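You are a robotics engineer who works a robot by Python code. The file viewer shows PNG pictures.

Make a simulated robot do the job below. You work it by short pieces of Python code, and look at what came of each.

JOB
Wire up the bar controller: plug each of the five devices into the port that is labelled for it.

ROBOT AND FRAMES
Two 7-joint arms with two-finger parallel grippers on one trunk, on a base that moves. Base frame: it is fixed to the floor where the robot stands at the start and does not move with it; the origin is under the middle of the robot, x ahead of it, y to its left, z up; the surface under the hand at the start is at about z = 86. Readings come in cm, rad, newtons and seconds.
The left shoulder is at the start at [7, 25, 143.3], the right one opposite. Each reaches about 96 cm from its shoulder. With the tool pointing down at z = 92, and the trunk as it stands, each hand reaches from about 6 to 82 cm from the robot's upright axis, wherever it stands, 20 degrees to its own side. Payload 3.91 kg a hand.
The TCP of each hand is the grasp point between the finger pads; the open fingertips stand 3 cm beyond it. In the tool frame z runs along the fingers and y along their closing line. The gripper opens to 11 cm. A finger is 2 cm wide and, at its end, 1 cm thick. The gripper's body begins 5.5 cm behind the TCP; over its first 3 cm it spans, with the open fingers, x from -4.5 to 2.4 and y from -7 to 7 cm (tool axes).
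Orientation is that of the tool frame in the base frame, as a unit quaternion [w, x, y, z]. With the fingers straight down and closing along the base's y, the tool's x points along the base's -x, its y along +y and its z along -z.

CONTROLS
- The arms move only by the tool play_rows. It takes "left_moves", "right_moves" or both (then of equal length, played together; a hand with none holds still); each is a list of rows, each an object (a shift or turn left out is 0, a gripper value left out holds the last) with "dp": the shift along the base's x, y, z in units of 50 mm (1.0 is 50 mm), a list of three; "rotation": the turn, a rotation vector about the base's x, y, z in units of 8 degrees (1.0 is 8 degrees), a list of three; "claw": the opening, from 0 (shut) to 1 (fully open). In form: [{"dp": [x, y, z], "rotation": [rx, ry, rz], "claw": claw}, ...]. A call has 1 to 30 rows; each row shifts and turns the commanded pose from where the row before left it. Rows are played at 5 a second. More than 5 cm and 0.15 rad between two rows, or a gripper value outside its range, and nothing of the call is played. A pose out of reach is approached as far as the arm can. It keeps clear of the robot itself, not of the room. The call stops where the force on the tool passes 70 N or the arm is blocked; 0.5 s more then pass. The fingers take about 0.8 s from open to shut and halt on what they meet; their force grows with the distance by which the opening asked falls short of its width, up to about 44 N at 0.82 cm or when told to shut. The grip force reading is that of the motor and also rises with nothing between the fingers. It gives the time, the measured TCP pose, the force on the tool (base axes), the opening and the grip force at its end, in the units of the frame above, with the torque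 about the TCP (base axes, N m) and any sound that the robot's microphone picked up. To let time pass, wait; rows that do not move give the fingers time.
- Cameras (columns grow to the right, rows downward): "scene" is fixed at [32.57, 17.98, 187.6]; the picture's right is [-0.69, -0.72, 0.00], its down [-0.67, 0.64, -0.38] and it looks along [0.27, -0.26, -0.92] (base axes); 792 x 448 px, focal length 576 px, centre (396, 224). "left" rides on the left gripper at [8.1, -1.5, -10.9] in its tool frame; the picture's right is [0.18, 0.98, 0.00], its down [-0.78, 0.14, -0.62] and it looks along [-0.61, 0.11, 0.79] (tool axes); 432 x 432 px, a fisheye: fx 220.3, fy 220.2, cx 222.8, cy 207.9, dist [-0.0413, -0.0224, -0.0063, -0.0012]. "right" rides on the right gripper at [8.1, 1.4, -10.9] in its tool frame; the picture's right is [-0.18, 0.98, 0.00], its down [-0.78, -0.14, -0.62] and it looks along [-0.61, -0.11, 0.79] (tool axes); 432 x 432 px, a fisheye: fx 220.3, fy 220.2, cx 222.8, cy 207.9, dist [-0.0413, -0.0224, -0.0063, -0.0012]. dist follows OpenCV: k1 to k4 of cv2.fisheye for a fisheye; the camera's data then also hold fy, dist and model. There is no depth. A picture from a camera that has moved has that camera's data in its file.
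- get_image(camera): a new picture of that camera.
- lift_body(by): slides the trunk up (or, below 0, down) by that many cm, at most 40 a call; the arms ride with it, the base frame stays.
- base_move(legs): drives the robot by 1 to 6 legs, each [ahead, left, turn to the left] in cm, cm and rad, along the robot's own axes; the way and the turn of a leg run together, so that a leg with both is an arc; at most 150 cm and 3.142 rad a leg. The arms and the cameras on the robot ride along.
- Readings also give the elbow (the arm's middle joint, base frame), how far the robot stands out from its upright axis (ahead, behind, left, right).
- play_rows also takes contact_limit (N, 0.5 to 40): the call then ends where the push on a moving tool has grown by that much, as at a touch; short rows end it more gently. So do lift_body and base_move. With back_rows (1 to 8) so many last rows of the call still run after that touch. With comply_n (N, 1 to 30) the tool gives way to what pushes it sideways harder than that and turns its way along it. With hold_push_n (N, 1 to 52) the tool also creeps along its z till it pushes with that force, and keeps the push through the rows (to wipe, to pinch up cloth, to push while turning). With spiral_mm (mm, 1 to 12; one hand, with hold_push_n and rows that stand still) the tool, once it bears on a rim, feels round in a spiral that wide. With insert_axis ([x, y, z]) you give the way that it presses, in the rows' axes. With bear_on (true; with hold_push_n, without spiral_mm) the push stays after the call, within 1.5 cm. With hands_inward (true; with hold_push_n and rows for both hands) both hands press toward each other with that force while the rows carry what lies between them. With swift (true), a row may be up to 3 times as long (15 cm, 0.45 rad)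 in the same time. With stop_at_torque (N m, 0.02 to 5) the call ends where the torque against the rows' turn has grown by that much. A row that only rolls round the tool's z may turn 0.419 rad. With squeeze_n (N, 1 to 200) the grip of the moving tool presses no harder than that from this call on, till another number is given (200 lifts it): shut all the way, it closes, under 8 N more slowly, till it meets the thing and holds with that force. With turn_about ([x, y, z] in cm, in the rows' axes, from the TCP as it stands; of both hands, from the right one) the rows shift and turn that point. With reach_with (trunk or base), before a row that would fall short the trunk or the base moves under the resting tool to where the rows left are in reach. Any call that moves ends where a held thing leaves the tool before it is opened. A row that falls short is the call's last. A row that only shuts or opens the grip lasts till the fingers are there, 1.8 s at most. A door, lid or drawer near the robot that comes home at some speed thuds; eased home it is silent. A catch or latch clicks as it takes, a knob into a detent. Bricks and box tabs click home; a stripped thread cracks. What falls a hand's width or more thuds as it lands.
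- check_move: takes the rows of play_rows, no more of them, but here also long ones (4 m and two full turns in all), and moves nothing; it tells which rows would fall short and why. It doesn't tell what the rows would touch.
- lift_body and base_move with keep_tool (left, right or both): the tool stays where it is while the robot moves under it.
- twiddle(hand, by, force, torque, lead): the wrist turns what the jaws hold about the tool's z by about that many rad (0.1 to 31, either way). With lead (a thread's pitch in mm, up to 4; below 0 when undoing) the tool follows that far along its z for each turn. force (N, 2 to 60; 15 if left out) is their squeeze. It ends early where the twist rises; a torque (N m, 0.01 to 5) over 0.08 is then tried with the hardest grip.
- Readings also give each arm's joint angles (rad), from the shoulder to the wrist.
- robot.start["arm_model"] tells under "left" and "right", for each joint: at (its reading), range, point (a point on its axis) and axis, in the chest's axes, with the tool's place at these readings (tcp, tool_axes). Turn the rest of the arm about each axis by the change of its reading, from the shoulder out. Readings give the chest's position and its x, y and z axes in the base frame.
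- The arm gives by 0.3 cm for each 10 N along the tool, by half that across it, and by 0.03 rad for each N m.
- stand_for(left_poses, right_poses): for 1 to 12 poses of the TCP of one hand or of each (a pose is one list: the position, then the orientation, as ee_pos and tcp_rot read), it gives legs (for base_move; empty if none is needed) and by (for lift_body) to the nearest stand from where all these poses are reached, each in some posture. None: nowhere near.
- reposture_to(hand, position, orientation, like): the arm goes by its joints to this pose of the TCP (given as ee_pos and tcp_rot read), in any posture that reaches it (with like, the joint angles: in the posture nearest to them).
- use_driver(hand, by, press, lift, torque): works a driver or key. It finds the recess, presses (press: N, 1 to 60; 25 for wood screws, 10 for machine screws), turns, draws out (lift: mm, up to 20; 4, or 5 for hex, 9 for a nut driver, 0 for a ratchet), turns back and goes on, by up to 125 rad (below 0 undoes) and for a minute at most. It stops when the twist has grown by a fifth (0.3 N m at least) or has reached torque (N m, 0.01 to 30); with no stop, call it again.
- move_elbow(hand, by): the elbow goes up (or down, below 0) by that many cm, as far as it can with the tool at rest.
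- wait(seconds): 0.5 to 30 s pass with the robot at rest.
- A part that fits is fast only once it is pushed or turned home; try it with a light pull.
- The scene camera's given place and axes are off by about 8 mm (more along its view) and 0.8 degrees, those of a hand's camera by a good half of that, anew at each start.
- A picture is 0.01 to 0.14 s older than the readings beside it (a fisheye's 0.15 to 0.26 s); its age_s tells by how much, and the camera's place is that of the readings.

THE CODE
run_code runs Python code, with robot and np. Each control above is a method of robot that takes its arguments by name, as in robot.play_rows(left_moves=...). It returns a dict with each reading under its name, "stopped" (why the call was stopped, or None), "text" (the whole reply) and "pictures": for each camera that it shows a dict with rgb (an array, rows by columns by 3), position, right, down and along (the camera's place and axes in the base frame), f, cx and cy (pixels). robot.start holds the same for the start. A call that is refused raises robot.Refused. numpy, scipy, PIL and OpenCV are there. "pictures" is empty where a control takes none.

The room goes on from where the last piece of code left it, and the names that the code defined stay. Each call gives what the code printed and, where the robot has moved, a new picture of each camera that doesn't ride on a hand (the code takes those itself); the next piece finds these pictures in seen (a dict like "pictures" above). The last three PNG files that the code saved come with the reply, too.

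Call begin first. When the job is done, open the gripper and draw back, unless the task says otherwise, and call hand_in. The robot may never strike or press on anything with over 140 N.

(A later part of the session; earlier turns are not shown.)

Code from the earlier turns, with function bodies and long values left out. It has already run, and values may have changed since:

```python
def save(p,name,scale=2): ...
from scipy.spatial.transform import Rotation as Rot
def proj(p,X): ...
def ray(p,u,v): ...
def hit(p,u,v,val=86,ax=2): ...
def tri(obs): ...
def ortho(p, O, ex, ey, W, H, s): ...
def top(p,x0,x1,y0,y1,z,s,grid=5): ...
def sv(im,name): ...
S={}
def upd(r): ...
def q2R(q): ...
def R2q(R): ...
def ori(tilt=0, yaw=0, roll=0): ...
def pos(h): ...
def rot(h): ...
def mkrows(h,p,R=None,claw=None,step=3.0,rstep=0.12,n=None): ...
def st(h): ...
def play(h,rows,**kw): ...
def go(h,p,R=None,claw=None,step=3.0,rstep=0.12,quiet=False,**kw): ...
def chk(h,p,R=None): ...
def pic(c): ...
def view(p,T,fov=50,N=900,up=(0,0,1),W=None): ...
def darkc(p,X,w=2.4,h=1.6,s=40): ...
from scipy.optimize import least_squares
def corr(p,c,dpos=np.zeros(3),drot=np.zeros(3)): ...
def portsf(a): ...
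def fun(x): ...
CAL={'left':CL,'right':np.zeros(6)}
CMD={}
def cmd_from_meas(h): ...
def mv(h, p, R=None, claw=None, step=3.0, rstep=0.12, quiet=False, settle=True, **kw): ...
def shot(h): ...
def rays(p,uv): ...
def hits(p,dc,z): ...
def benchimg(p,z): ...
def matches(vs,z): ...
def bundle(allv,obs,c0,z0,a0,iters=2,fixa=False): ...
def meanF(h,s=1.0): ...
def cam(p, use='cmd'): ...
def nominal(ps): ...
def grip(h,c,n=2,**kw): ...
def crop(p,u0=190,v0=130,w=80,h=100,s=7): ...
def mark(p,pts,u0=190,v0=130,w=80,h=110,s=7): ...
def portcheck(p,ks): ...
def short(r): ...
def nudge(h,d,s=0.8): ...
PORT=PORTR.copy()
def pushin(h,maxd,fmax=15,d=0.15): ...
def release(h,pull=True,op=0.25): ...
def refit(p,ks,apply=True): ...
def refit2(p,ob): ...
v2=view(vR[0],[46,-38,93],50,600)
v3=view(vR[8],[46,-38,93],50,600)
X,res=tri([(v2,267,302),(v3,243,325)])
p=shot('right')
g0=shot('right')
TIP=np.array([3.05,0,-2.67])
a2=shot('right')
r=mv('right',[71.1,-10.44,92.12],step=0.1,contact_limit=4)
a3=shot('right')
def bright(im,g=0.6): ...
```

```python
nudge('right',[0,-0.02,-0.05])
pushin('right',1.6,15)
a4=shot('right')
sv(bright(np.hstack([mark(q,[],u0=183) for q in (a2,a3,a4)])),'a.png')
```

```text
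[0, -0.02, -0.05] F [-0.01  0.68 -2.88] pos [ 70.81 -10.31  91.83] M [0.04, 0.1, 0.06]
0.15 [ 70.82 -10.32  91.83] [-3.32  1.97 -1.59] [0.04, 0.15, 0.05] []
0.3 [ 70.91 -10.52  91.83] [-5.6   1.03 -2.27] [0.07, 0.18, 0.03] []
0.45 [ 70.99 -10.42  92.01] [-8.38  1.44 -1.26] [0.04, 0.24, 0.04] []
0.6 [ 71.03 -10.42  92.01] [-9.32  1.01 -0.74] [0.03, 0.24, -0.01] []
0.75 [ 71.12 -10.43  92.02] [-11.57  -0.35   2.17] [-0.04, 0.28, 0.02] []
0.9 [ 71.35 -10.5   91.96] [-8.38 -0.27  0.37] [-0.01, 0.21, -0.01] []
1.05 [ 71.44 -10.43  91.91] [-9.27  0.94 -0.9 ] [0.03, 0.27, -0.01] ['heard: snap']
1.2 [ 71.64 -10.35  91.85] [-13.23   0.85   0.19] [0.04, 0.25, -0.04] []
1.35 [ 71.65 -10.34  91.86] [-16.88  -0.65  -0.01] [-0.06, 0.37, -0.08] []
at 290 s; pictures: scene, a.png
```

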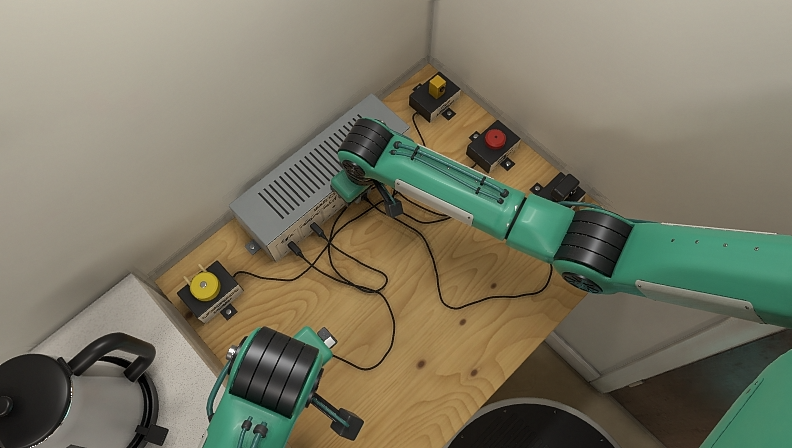

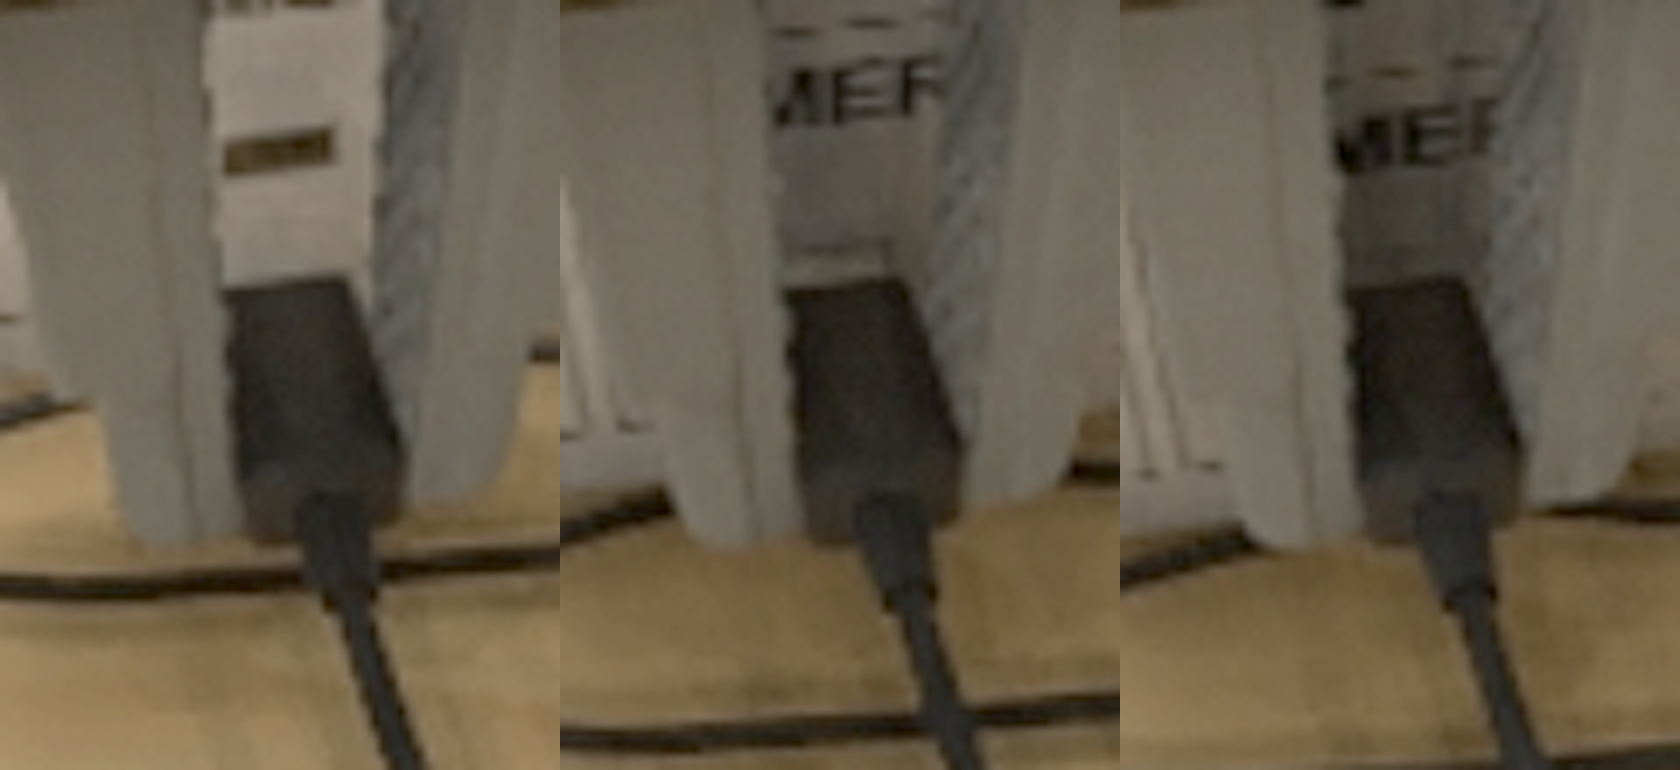

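```python
release('right',op=0.29)
mv('right',[68,-10,99],ori(10,0),claw=1.0,quiet=True)
f1=shot('right')
chk('right',[70,-12,101],ori(0,-70))
chk('right',[70,-6,101],ori(0,55))
mv('right',[66,-8,98],ori(25,0))
f2=shot('right')
sv(np.vstack([top(cam(q),66,76,-25,9,90.05,45,grid=1) for q in (f1,f2)]),'a.png')
sv(view(cam(f2),[72,-8,89.5],90,700,W=1500)['rgb'],'b.png')
```

```text
[-0.35, 0, 0] F [-6.87  0.54 -1.66] pos [ 71.63 -10.35  91.84] M [0.01, 0.18, -0.01]
[-0.07, 0, 0] F [-5.71  0.27 -1.86] pos [ 71.63 -10.34  91.83] M [0.01, 0.13, -0.09]
[-0.07, 0, 0] F [-3.25  0.75 -2.  ] pos [ 71.62 -10.35  91.83] M [0.03, 0.14, -0.02]
[-0.07, 0, 0] F [-3.11  0.99 -2.3 ] pos [ 71.62 -10.35  91.83] M [0.01, 0.09, 0.0]
[-0.07, 0, 0] F [ 0.28  1.68 -2.31] pos [ 71.61 -10.35  91.82] M [0.06, 0.04, 0.03]
[-0.07, 0, 0] F [ 0.52  1.97 -2.71] pos [ 71.61 -10.35  91.82] M [0.04, 0.02, 0.01]
[-0.07, 0, 0] F [ 2.07  0.46 -2.6 ] pos [ 71.61 -10.35  91.82] M [0.05, -0.02, 0.01]
[0.3, 0, 0] F [-4.64  0.05 -1.87] pos [ 71.62 -10.34  91.83] M [-0.03, 0.15, -0.03]
[-0.2, 0, 0] F [-2.13 -0.38 -0.38] pos [ 71.61 -10.34  91.82] M [-0.01, 0.04, -0.02]
right t 300.6 pos [71.67, -10.38, 91.83] tilt/roll/yaw [10.1  -0.22 -0.13] F [-0.6, 0.3, -0.3] M [0.01, 0.03, 0.02] w 3.17 gf 0.1 stop None
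right t 301.9 pos [70.49, -10.56, 95.13] tilt/roll/yaw [10.1  -0.22 -0.13] F [0.3, -0.1, 0.0] M [0.03, 0.0, 0.01] w 3.17 gf 0.2 stop None
   meas-cmd [-0.02 -0.23  0.13] [ 0.12 -1.04 -0.1 ] elbow [31.53, -21.88, 111.73] out [73.9, 29.0, 61.4, 31.1]
every row is in reach
every row is in reach
right t 304.6 pos [66.01, -8.13, 98.11] tilt/roll/yaw [25.54  0.14 -0.09] F [0.7, -0.4, -0.2] M [0.05, -0.01, -0.01] w 11.02 gf 0.0 stop None
   meas-cmd [ 0.01 -0.13  0.11] [ 0.14 -0.54 -0.09] elbow [24.68, -22.75, 107.13] out [68.1, 29.0, 61.4, 31.1]
at 305 s; pictures: scene, a.png, b.png
```

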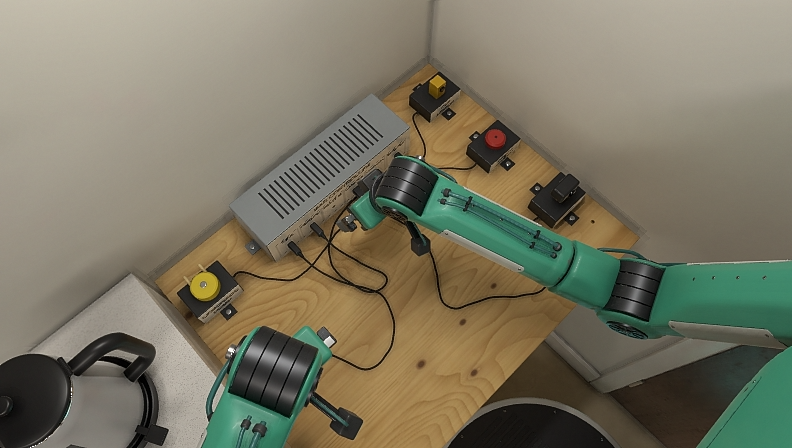

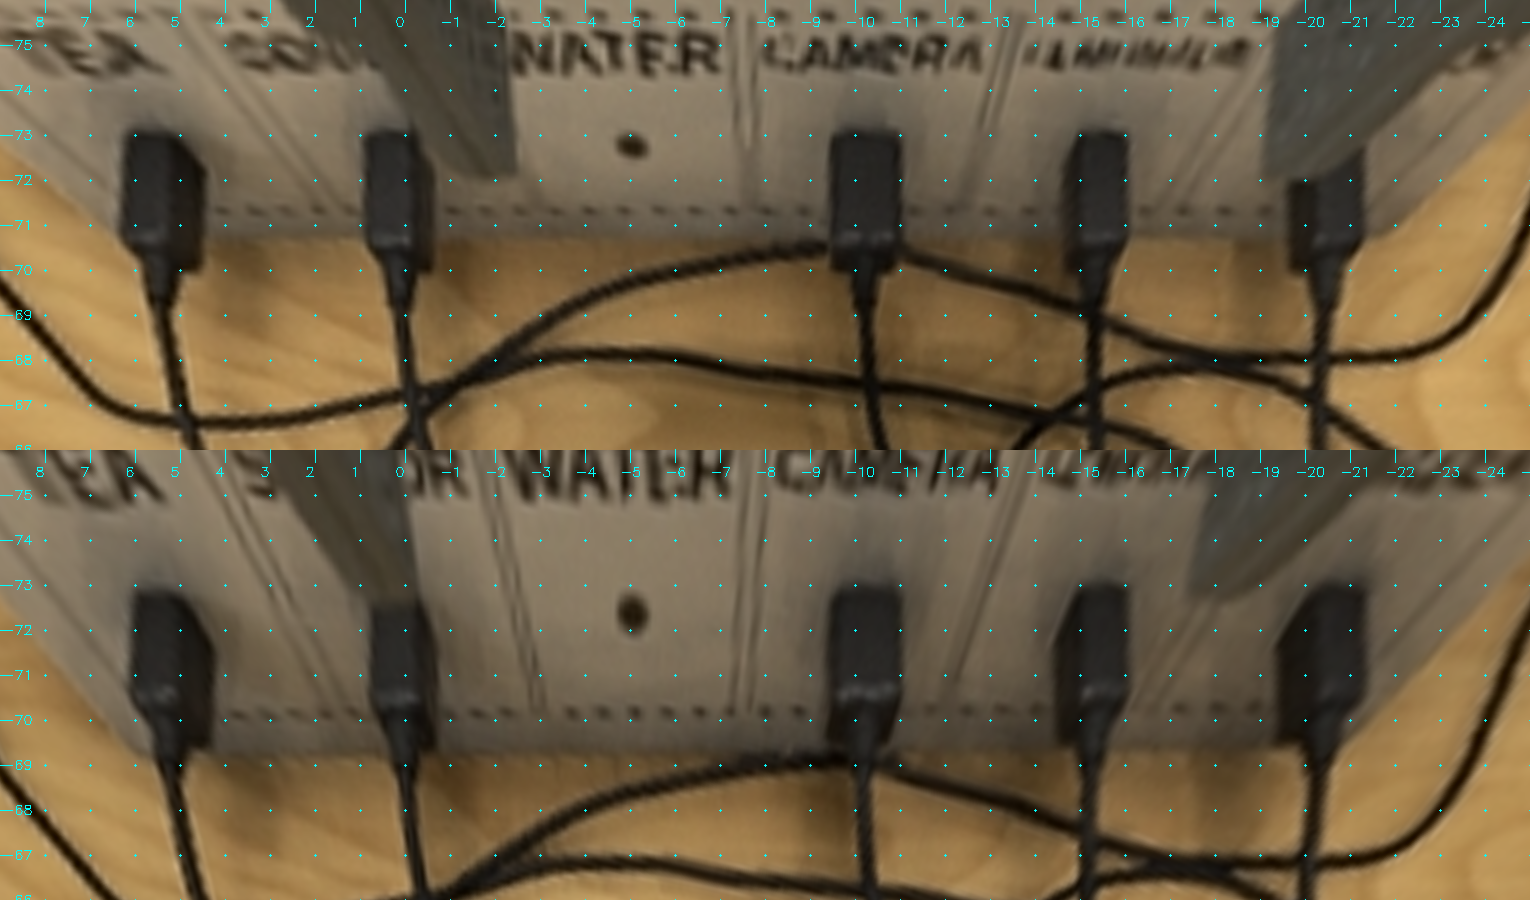

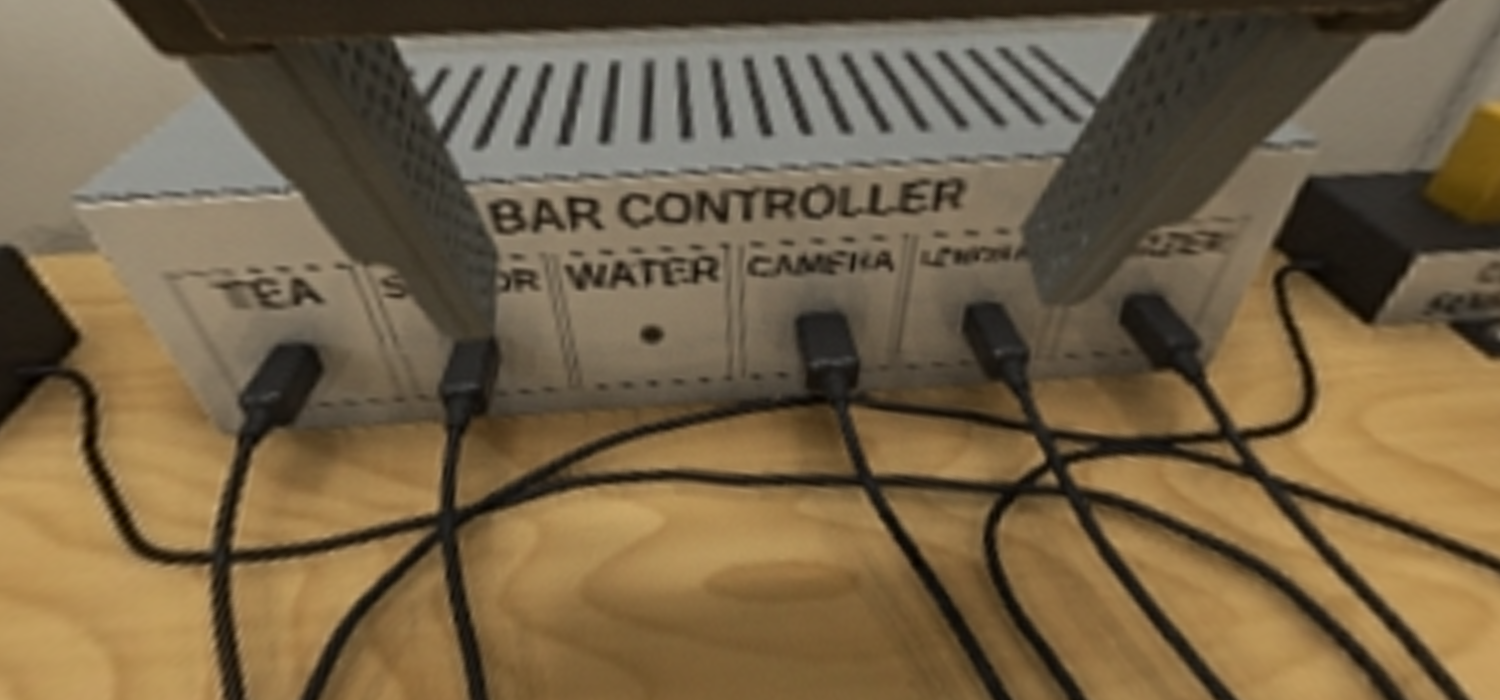

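```python
mv('right',[66,-10,103],ori(5,0),quiet=True)
chk('right',[72,-15,103],ori(-5,-80))
mv('right',[72,-15,103],ori(-5,-80))
f3=shot('right')
sv(bright(top(cam(f3),66,77,-25,9,89.45,45,grid=0),0.7),'a.png')
```

```text
every row is in reach
right t 308.9 pos [72.07, -15.17, 103.0] tilt/roll/yaw [ -3.74  -0.01 -80.42] F [0.4, 0.5, -0.4] M [-0.02, 0.01, 0.0] w 11.02 gf 0.0 stop None
   meas-cmd [ 0.07 -0.17  0.  ] [-1.24 -0.2  -0.42] elbow [35.13, -16.78, 116.04] out [79.2, 29.0, 61.4, 31.9]
at 309 s; pictures: scene, a.png
```

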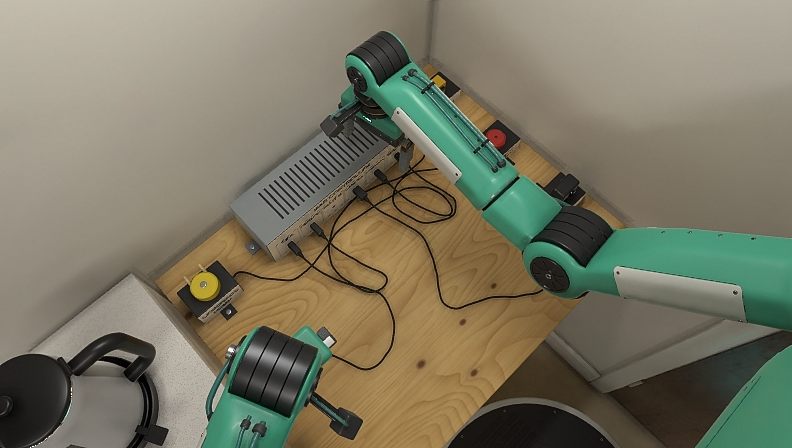

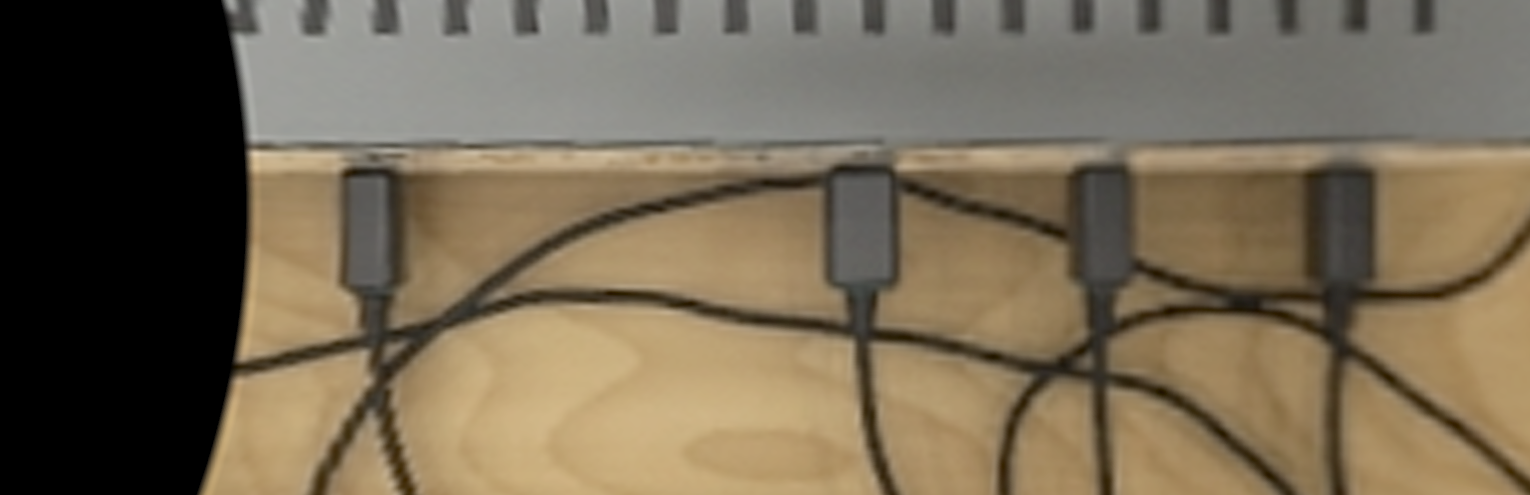

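```python
mv('right',[64,-15,107],ori(0,-30),quiet=True)
mv('right',[50,-18,108],ori(5,-5))
r=upd(robot.wait(seconds=3)); short(r); st('left')
save(pic('scene'),'a.png')
```

```text
t: 313.4
left_ee_pos: [50.16, 20.26, 112.1]
left_tcp_rot: [0.085, 0.001, 0.996, -0.003]
left_ft_force: [0.4, -0.5, 0.2]
left_moment: [0.02, 0.03, 0.01]
left_gripper_width: 10.97
left_grip_force: 0.0
left_joint angles: [0.925, 0.827, -1.161, 2.108, 1.004, -1.628, 1.147]
left_elbow: [30.0, 53.39, 127.13]
right_ee_pos: [66.77, -14.05, 105.41]
right_tcp_rot: [-0.009, 0.415, 0.91, 0.008]
right_ft_force
right t 313.4 pos [66.77, -14.05, 105.41] tilt/roll/yaw [ -1.32   0.41 -49.03] F [0.3, 2.1, -2.6] M [-0.17, -0.04, 0.0] w 11.02 gf 0.1 stop stopped in row 7 (right hand): the arm was blocked (forearm on something outside); the commanded pose is now the measured one
   meas-cmd [0. 0. 0.] [0. 0. 0.] elbow [38.27, -38.7, 122.02] out [72.8, 29.0, 61.3, 47.1]
t: 313.9
left_ee_pos: [50.2, 20.37, 112.04]
left_tcp_rot: [0.085, 0.001, 0.996, -0.004]
left_ft_force: [-0.3, -0.2, -0.1]
left_moment: [0.0, 0.02, 0.01]
left_gripper_width: 10.97
left_grip_force: 0.0
left_joint angles: [0.923, 0.831, -1.159, 2.108, 1.005, -1.625, 1.143]
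left_elbow: [30.28, 53.42, 126.94]
right_ee_pos: [66.65, -13.94, 105.12]
right_tcp_rot: [-0.007, 0.414, 0.91, 0.006]
right_ft_for
right t 313.9 pos [66.65, -13.94, 105.12] tilt/roll/yaw [ -1.02   0.29 -48.93] F [0.3, -0.5, 0.0] M [0.06, 0.01, -0.01] w 11.02 gf 0.1 stop stopped in row 1 (right hand): the arm was blocked; the commanded pose is now the measured one
   meas-cmd [0. 0. 0.] [0. 0. 0.] elbow [38.14, -38.37, 122.54] out [72.7, 29.0, 61.3, 47.1]
t: 316.9
hardest press of base, trunk or arm so far: 56 N
stops so far: 2
left t 316.9 pos [50.2, 20.38, 112.04] tilt/roll/yaw [ 9.76 -0.45 -0.15] F [-0.4, -0.9, -0.5] M [0.02, 0.02, 0.0] w 10.97 gf 0.2 stop None
at 317 s; hardest press of base, trunk or arm so far: 56 N; pictures: scene, a.png
```

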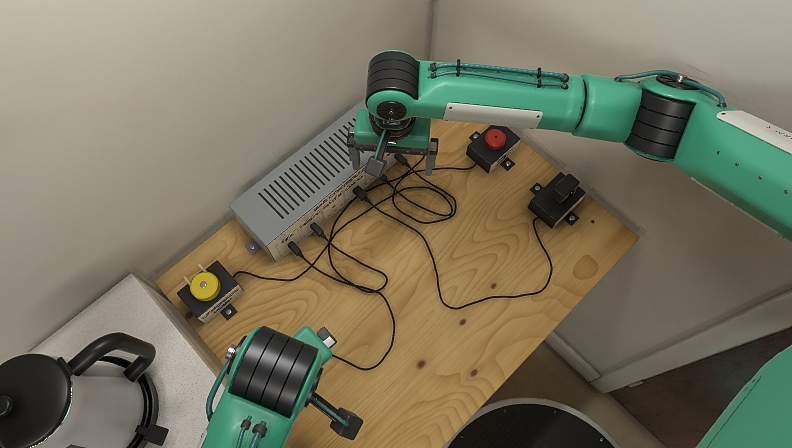

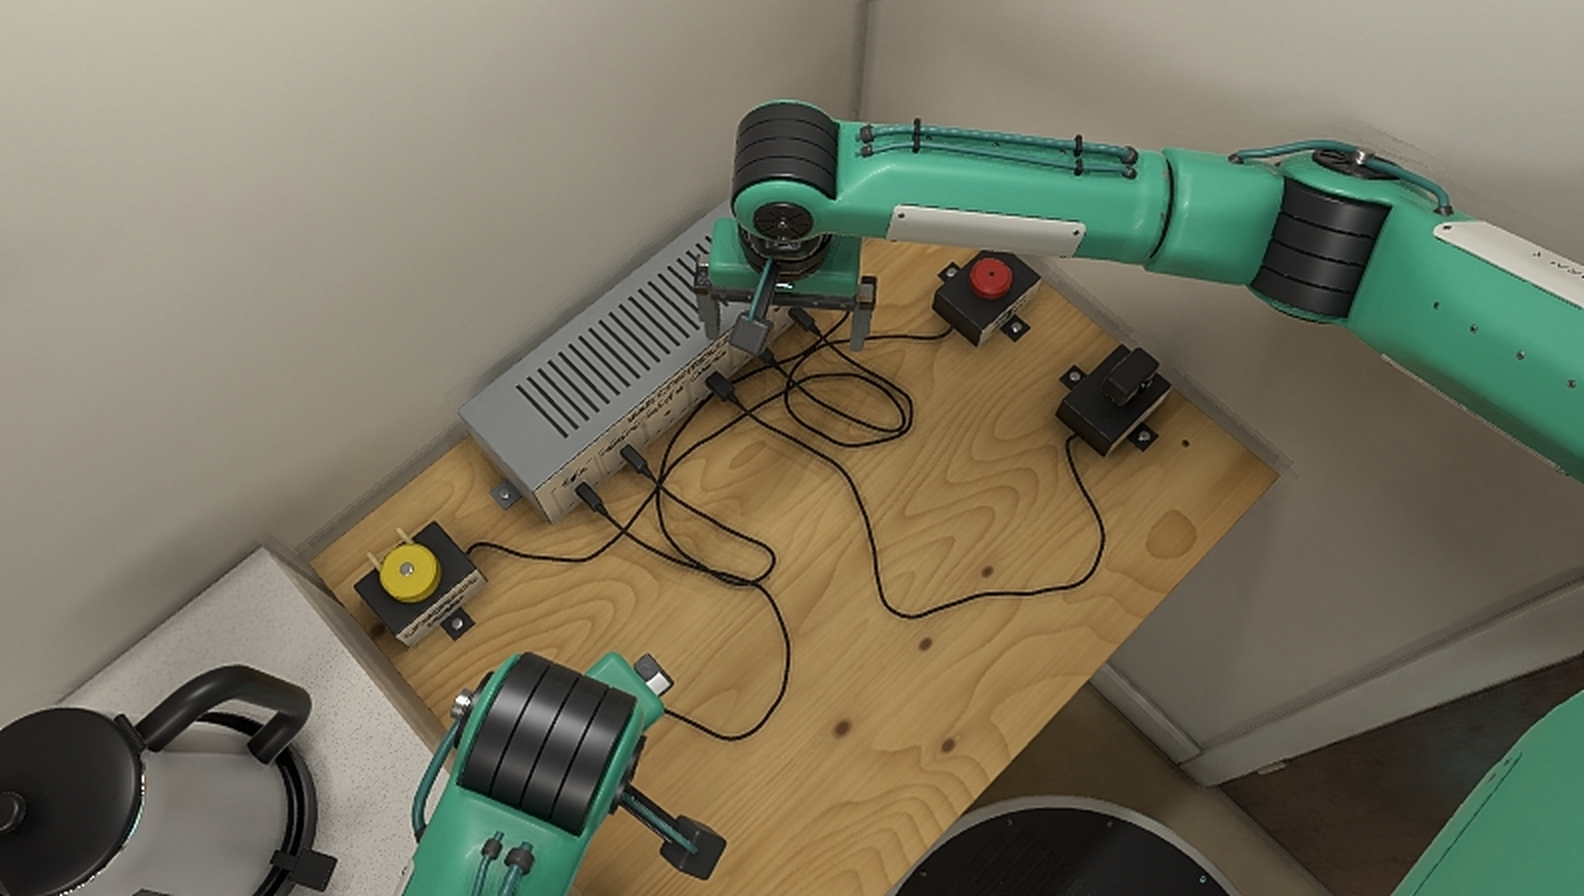

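```python
print(S['right_joint angles'],S['right_elbow'],S['stands out'],S['right_ee_pos'],S['chest position'])
am=robot.start['arm_model']['right']
def fk(qs):
    Rm=np.eye(3); t=np.zeros(3); pts=[]
    for i in range(7):
        pt=np.array(am['point'][i]); ax=np.array(am['axis'][i]); pts.append(Rm@pt+t)
        Ri=Rot.from_rotvec(ax/np.linalg.norm(ax)*(qs[i]-am['at'][i])).as_matrix()
        t=t+Rm@(pt-Ri@pt); Rm=Rm@Ri
    C=np.array(S['chest axes']).T; c=np.array(S['chest position'])
    return c+C@(Rm@np.array(am['tcp'])+t), Rot.from_matrix(C@Rm@np.array(am['tool_axes']).T), c+C@pts[3]
q0=np.array(S['right_joint angles']); print(fk(q0)[0],fk(q0)[2])
def ik(p,R,ey,qi):
    def f(q):
        a,b,e=fk(q); return np.r_[a-p,(b*R.inv()).as_rotvec()*30,e[1]-ey]
    s=least_squares(f,qi); return s.x,s.cost
for name,p_,R_ in [('here',pos('right'),rot('right')),('tilt15',pos('right'),ori(15,-49)),('tilt15 yaw-30',pos('right'),ori(15,-30)),('back',[58,-12,105],ori(20,-15))]:
    for ey in (-38,-34,-30,-26):
        q,c=ik(np.array(p_),R_,ey,q0); print(name,ey,q.round(2),round(c,3),fk(q)[2].round(1))
```

```text
[0.949, 0.387, -1.031, 1.326, 0.969, -1.653, 1.607] [38.14, -38.37, 122.54] [72.8, 29.0, 61.3, 47.2] [66.66, -13.91, 105.13] [0.69, 0.26, 143.26]
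[ 66.41619306 -13.77874126 105.40169232] [ 38.42551205 -38.19441696 122.18883222]
here -38 [ 0.95  0.38 -1.03  1.31  0.96 -1.65  1.6 ] 0.0 [ 38.5 -38.  122.1]
here -34 [ 0.8   0.27 -0.73  1.31  0.71 -1.79  1.47] 0.0 [ 36.2 -34.  117.3]
here -30 [ 0.72  0.16 -0.53  1.31  0.49 -1.88  1.34] 0.0 [ 34.6 -30.  114.6]
here -26 [ 0.67  0.05 -0.36  1.31  0.29 -1.93  1.22] 0.0 [ 33.4 -26.  113.1]
tilt15 -38 [ 0.98  0.38 -1.17  1.41  0.75 -1.66  1.73] 0.0 [ 38.9 -38.  122.8]
tilt15 -34 [ 0.79  0.27 -0.84  1.41  0.47 -1.79  1.54] 0.0 [ 35.8 -34.  116.9]
tilt15 -30 [ 0.69  0.16 -0.63  1.41  0.25 -1.85  1.39] 0.0 [ 33.7 -30.  113.7]
tilt15 -26 [ 0.62  0.05 -0.47  1.41  0.06 -1.87  1.25] 0.0 [ 32.  -26.  111.9]
tilt15 yaw-30 -38 [ 0.87  0.38 -1.02  1.46  0.64 -1.65  1.34] 0.0 [ 36.8 -38.  119.9]
tilt15 yaw-30 -34 [ 0.73  0.27 -0.76  1.46  0.42 -1.74  1.18] 0.0 [ 34.2 -34.  115.2]
tilt15 yaw-30 -30 [ 0.64  0.16 -0.57  1.46  0.24 -1.79  1.03] 0.0 [ 32.3 -30.  112.5]
tilt15 yaw-30 -26 [ 0.58  0.05 -0.42  1.46  0.07 -1.81  0.9 ] 0.0 [ 30.7 -26.  110.9]
back -38 [ 0.59  0.38 -0.84  1.8   0.38 -1.75  1.11] 0.0 [ 29.3 -38.  112.7]
back -34 [ 0.48  0.27 -0.67  1.8   0.23 -1.79  0.95] 0.0 [ 26.5 -34.  109.5]
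back -30 [ 0.4   0.16 -0.54  1.8   0.1  -1.82  0.81] 0.0 [ 24.3 -30.  107.5]
back -26 [ 0.35  0.05 -0.43  1.8  -0.03 -1.82  0.67] 0.0 [ 22.5 -26.  106.3]
at 317 s; hardest press of base, trunk or arm so far: 56 N; pictures: none, as the robot has not moved
```

```python
r=upd(robot.move_elbow(hand='right',by=-4)); short(r); print(S['right_elbow'],S['stands out'],S['right_joint angles'])
if not r['stopped'] and S['right_elbow'][1]>-37:
    r=upd(robot.move_elbow(hand='right',by=-4.5)); short(r); print(S['right_elbow'],S['stands out'],S['right_joint angles'])
st('right')
```

```text
t: 317.8
hardest press of base, trunk or arm so far: 56 N
stops so far: 2
[36.83, -35.71, 118.62] [72.7, 29.0, 61.4, 44.2] [0.838, 0.305, -0.81, 1.326, 0.784, -1.766, 1.513]
t: 318.8
hardest press of base, trunk or arm so far: 56 N
stops so far: 2
[34.02, -29.51, 114.41] [72.8, 29.0, 61.4, 37.3] [0.709, 0.141, -0.497, 1.325, 0.464, -1.895, 1.326]
right t 318.8 pos [66.66, -13.85, 105.23] tilt/roll/yaw [ -1.27   0.3  -48.82] F [0.0, 0.5, 0.8] M [-0.03, -0.01, 0.0] w 11.02 gf 0.0 stop None
at 319 s; hardest press of base, trunk or arm so far: 56 N; pictures: scene
```

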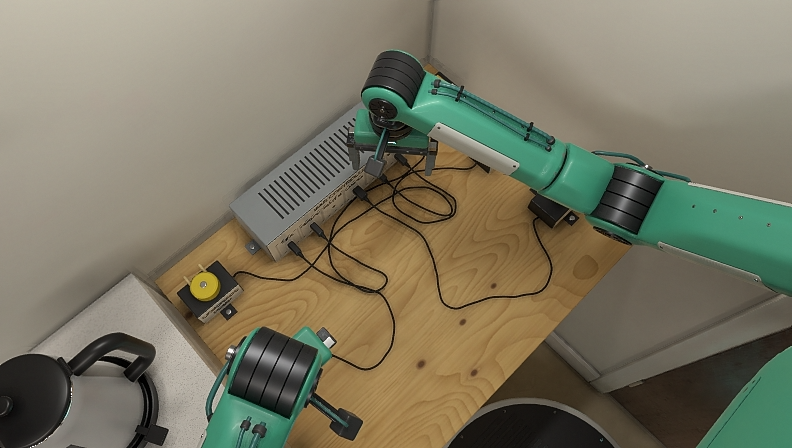

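```python
cmd_from_meas('right')
p0,Ra=CMD['right']; p1=np.array([54,-13,101.]); Rb=ori(25,-15); rvv=(Rb*Ra.inv()).as_rotvec(); N=14
for i in range(1,N+1):
    r=mv('right',p0+(p1-p0)*i/N,Rot.from_rotvec(rvv*i/N)*Ra,quiet=True)
    print(i,S['right_elbow'],S['stands out'][3],S['right_joint angles'][5])
    if r['stopped'] or S['stands out'][3]>40.5: break
st('right')
r=upd(robot.wait(seconds=2)); short(r)
f=pic('right'); sv(view(corr(f,CAL['right']),[72,-8,89.5],75,600,W=1400)['rgb'],'b.png')
save(pic('scene'),'a.png')
```

```text
1 [33.41, -30.33, 113.94] 38.1 -1.888
2 [32.83, -30.96, 113.07] 38.7 -1.881
3 [31.94, -31.66, 112.39] 39.4 -1.869
4 [31.05, -32.08, 112.07] 40.1 -1.859
5 [30.19, -32.89, 111.62] 40.8 -1.841
right t 322.0 pos [62.1, -13.64, 103.72] tilt/roll/yaw [  7.87   2.15 -36.9 ] F [0.0, 0.3, -0.1] M [0.02, -0.03, 0.0] w 11.02 gf 0.0 stop None
t: 324.0
hardest press of base, trunk or arm so far: 56 N
stops so far: 2
at 324 s; hardest press of base, trunk or arm so far: 56 N; pictures: scene, b.png, a.png
```

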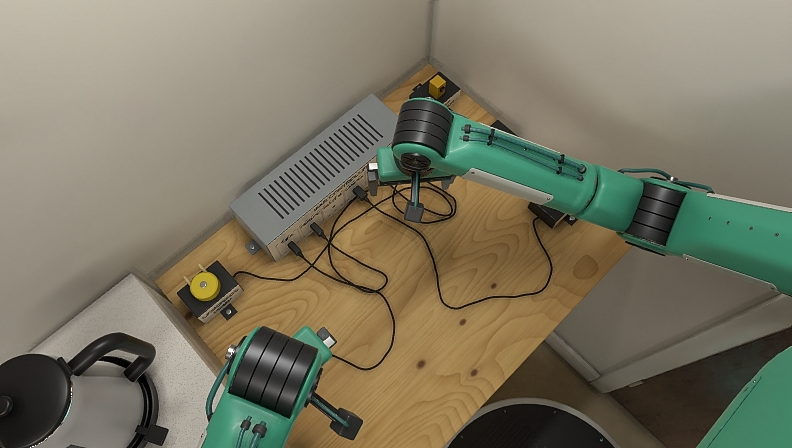

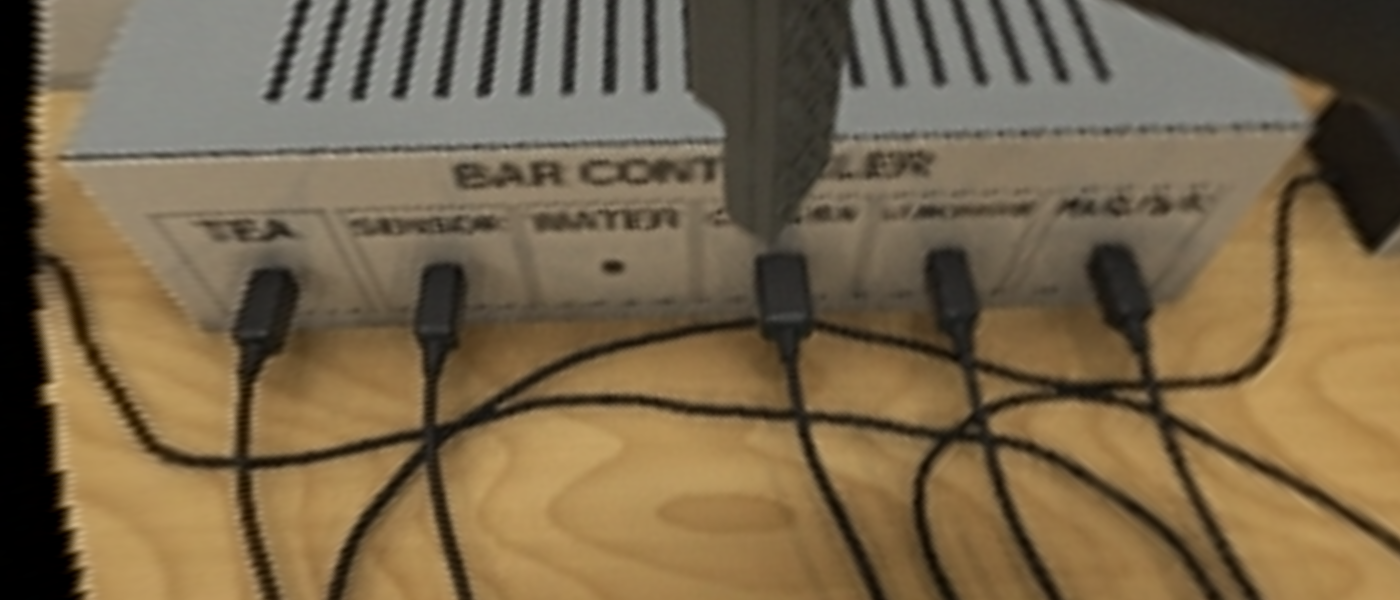

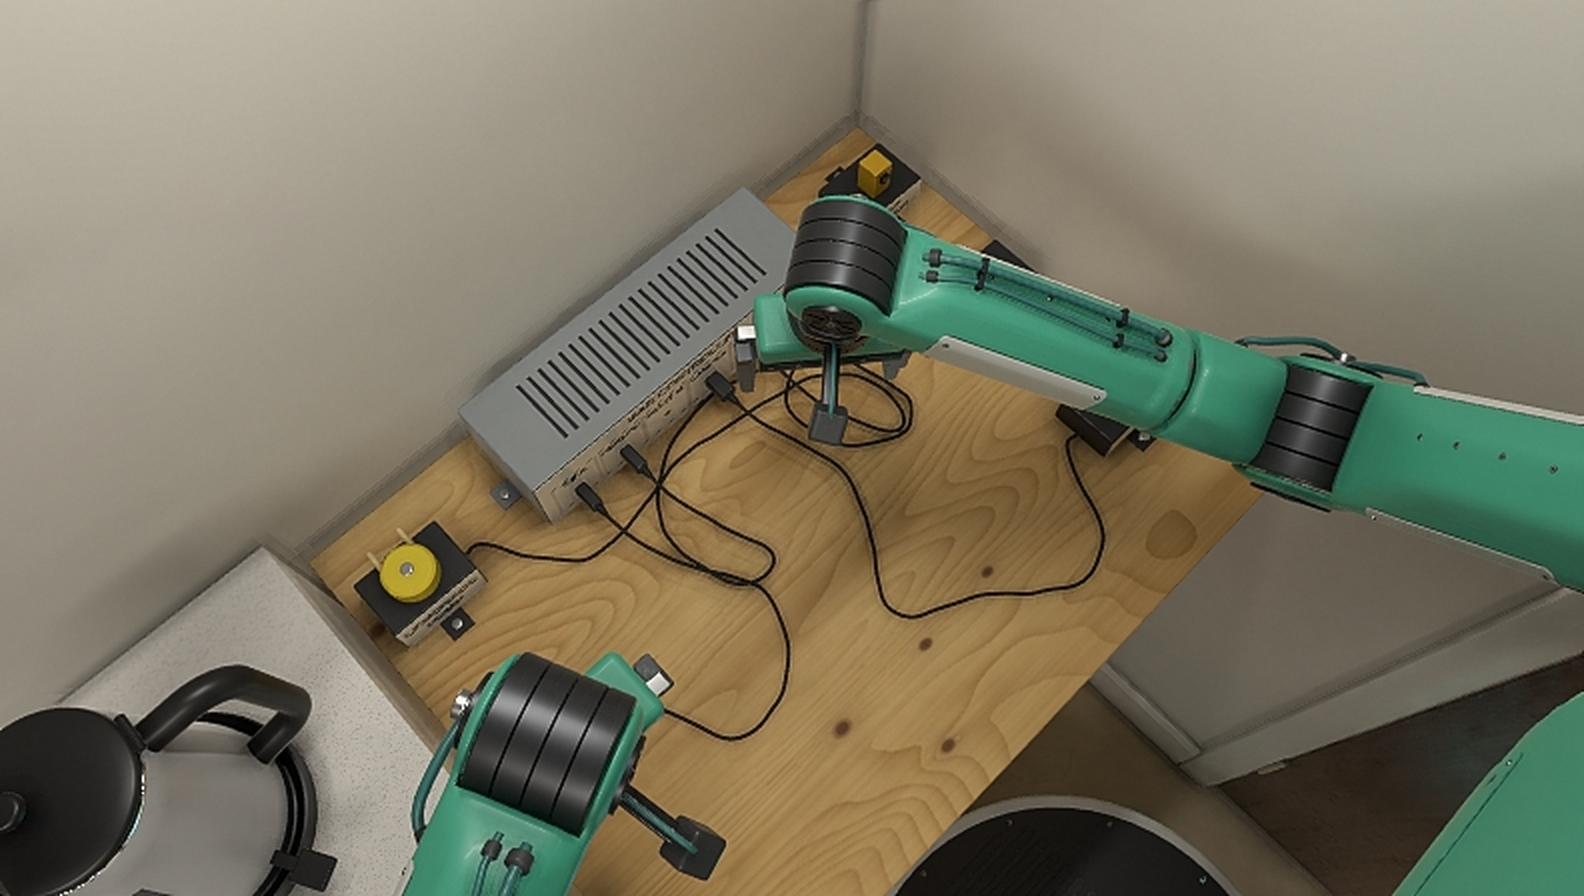

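Request:
hand_in()

```text
Handed in.
```

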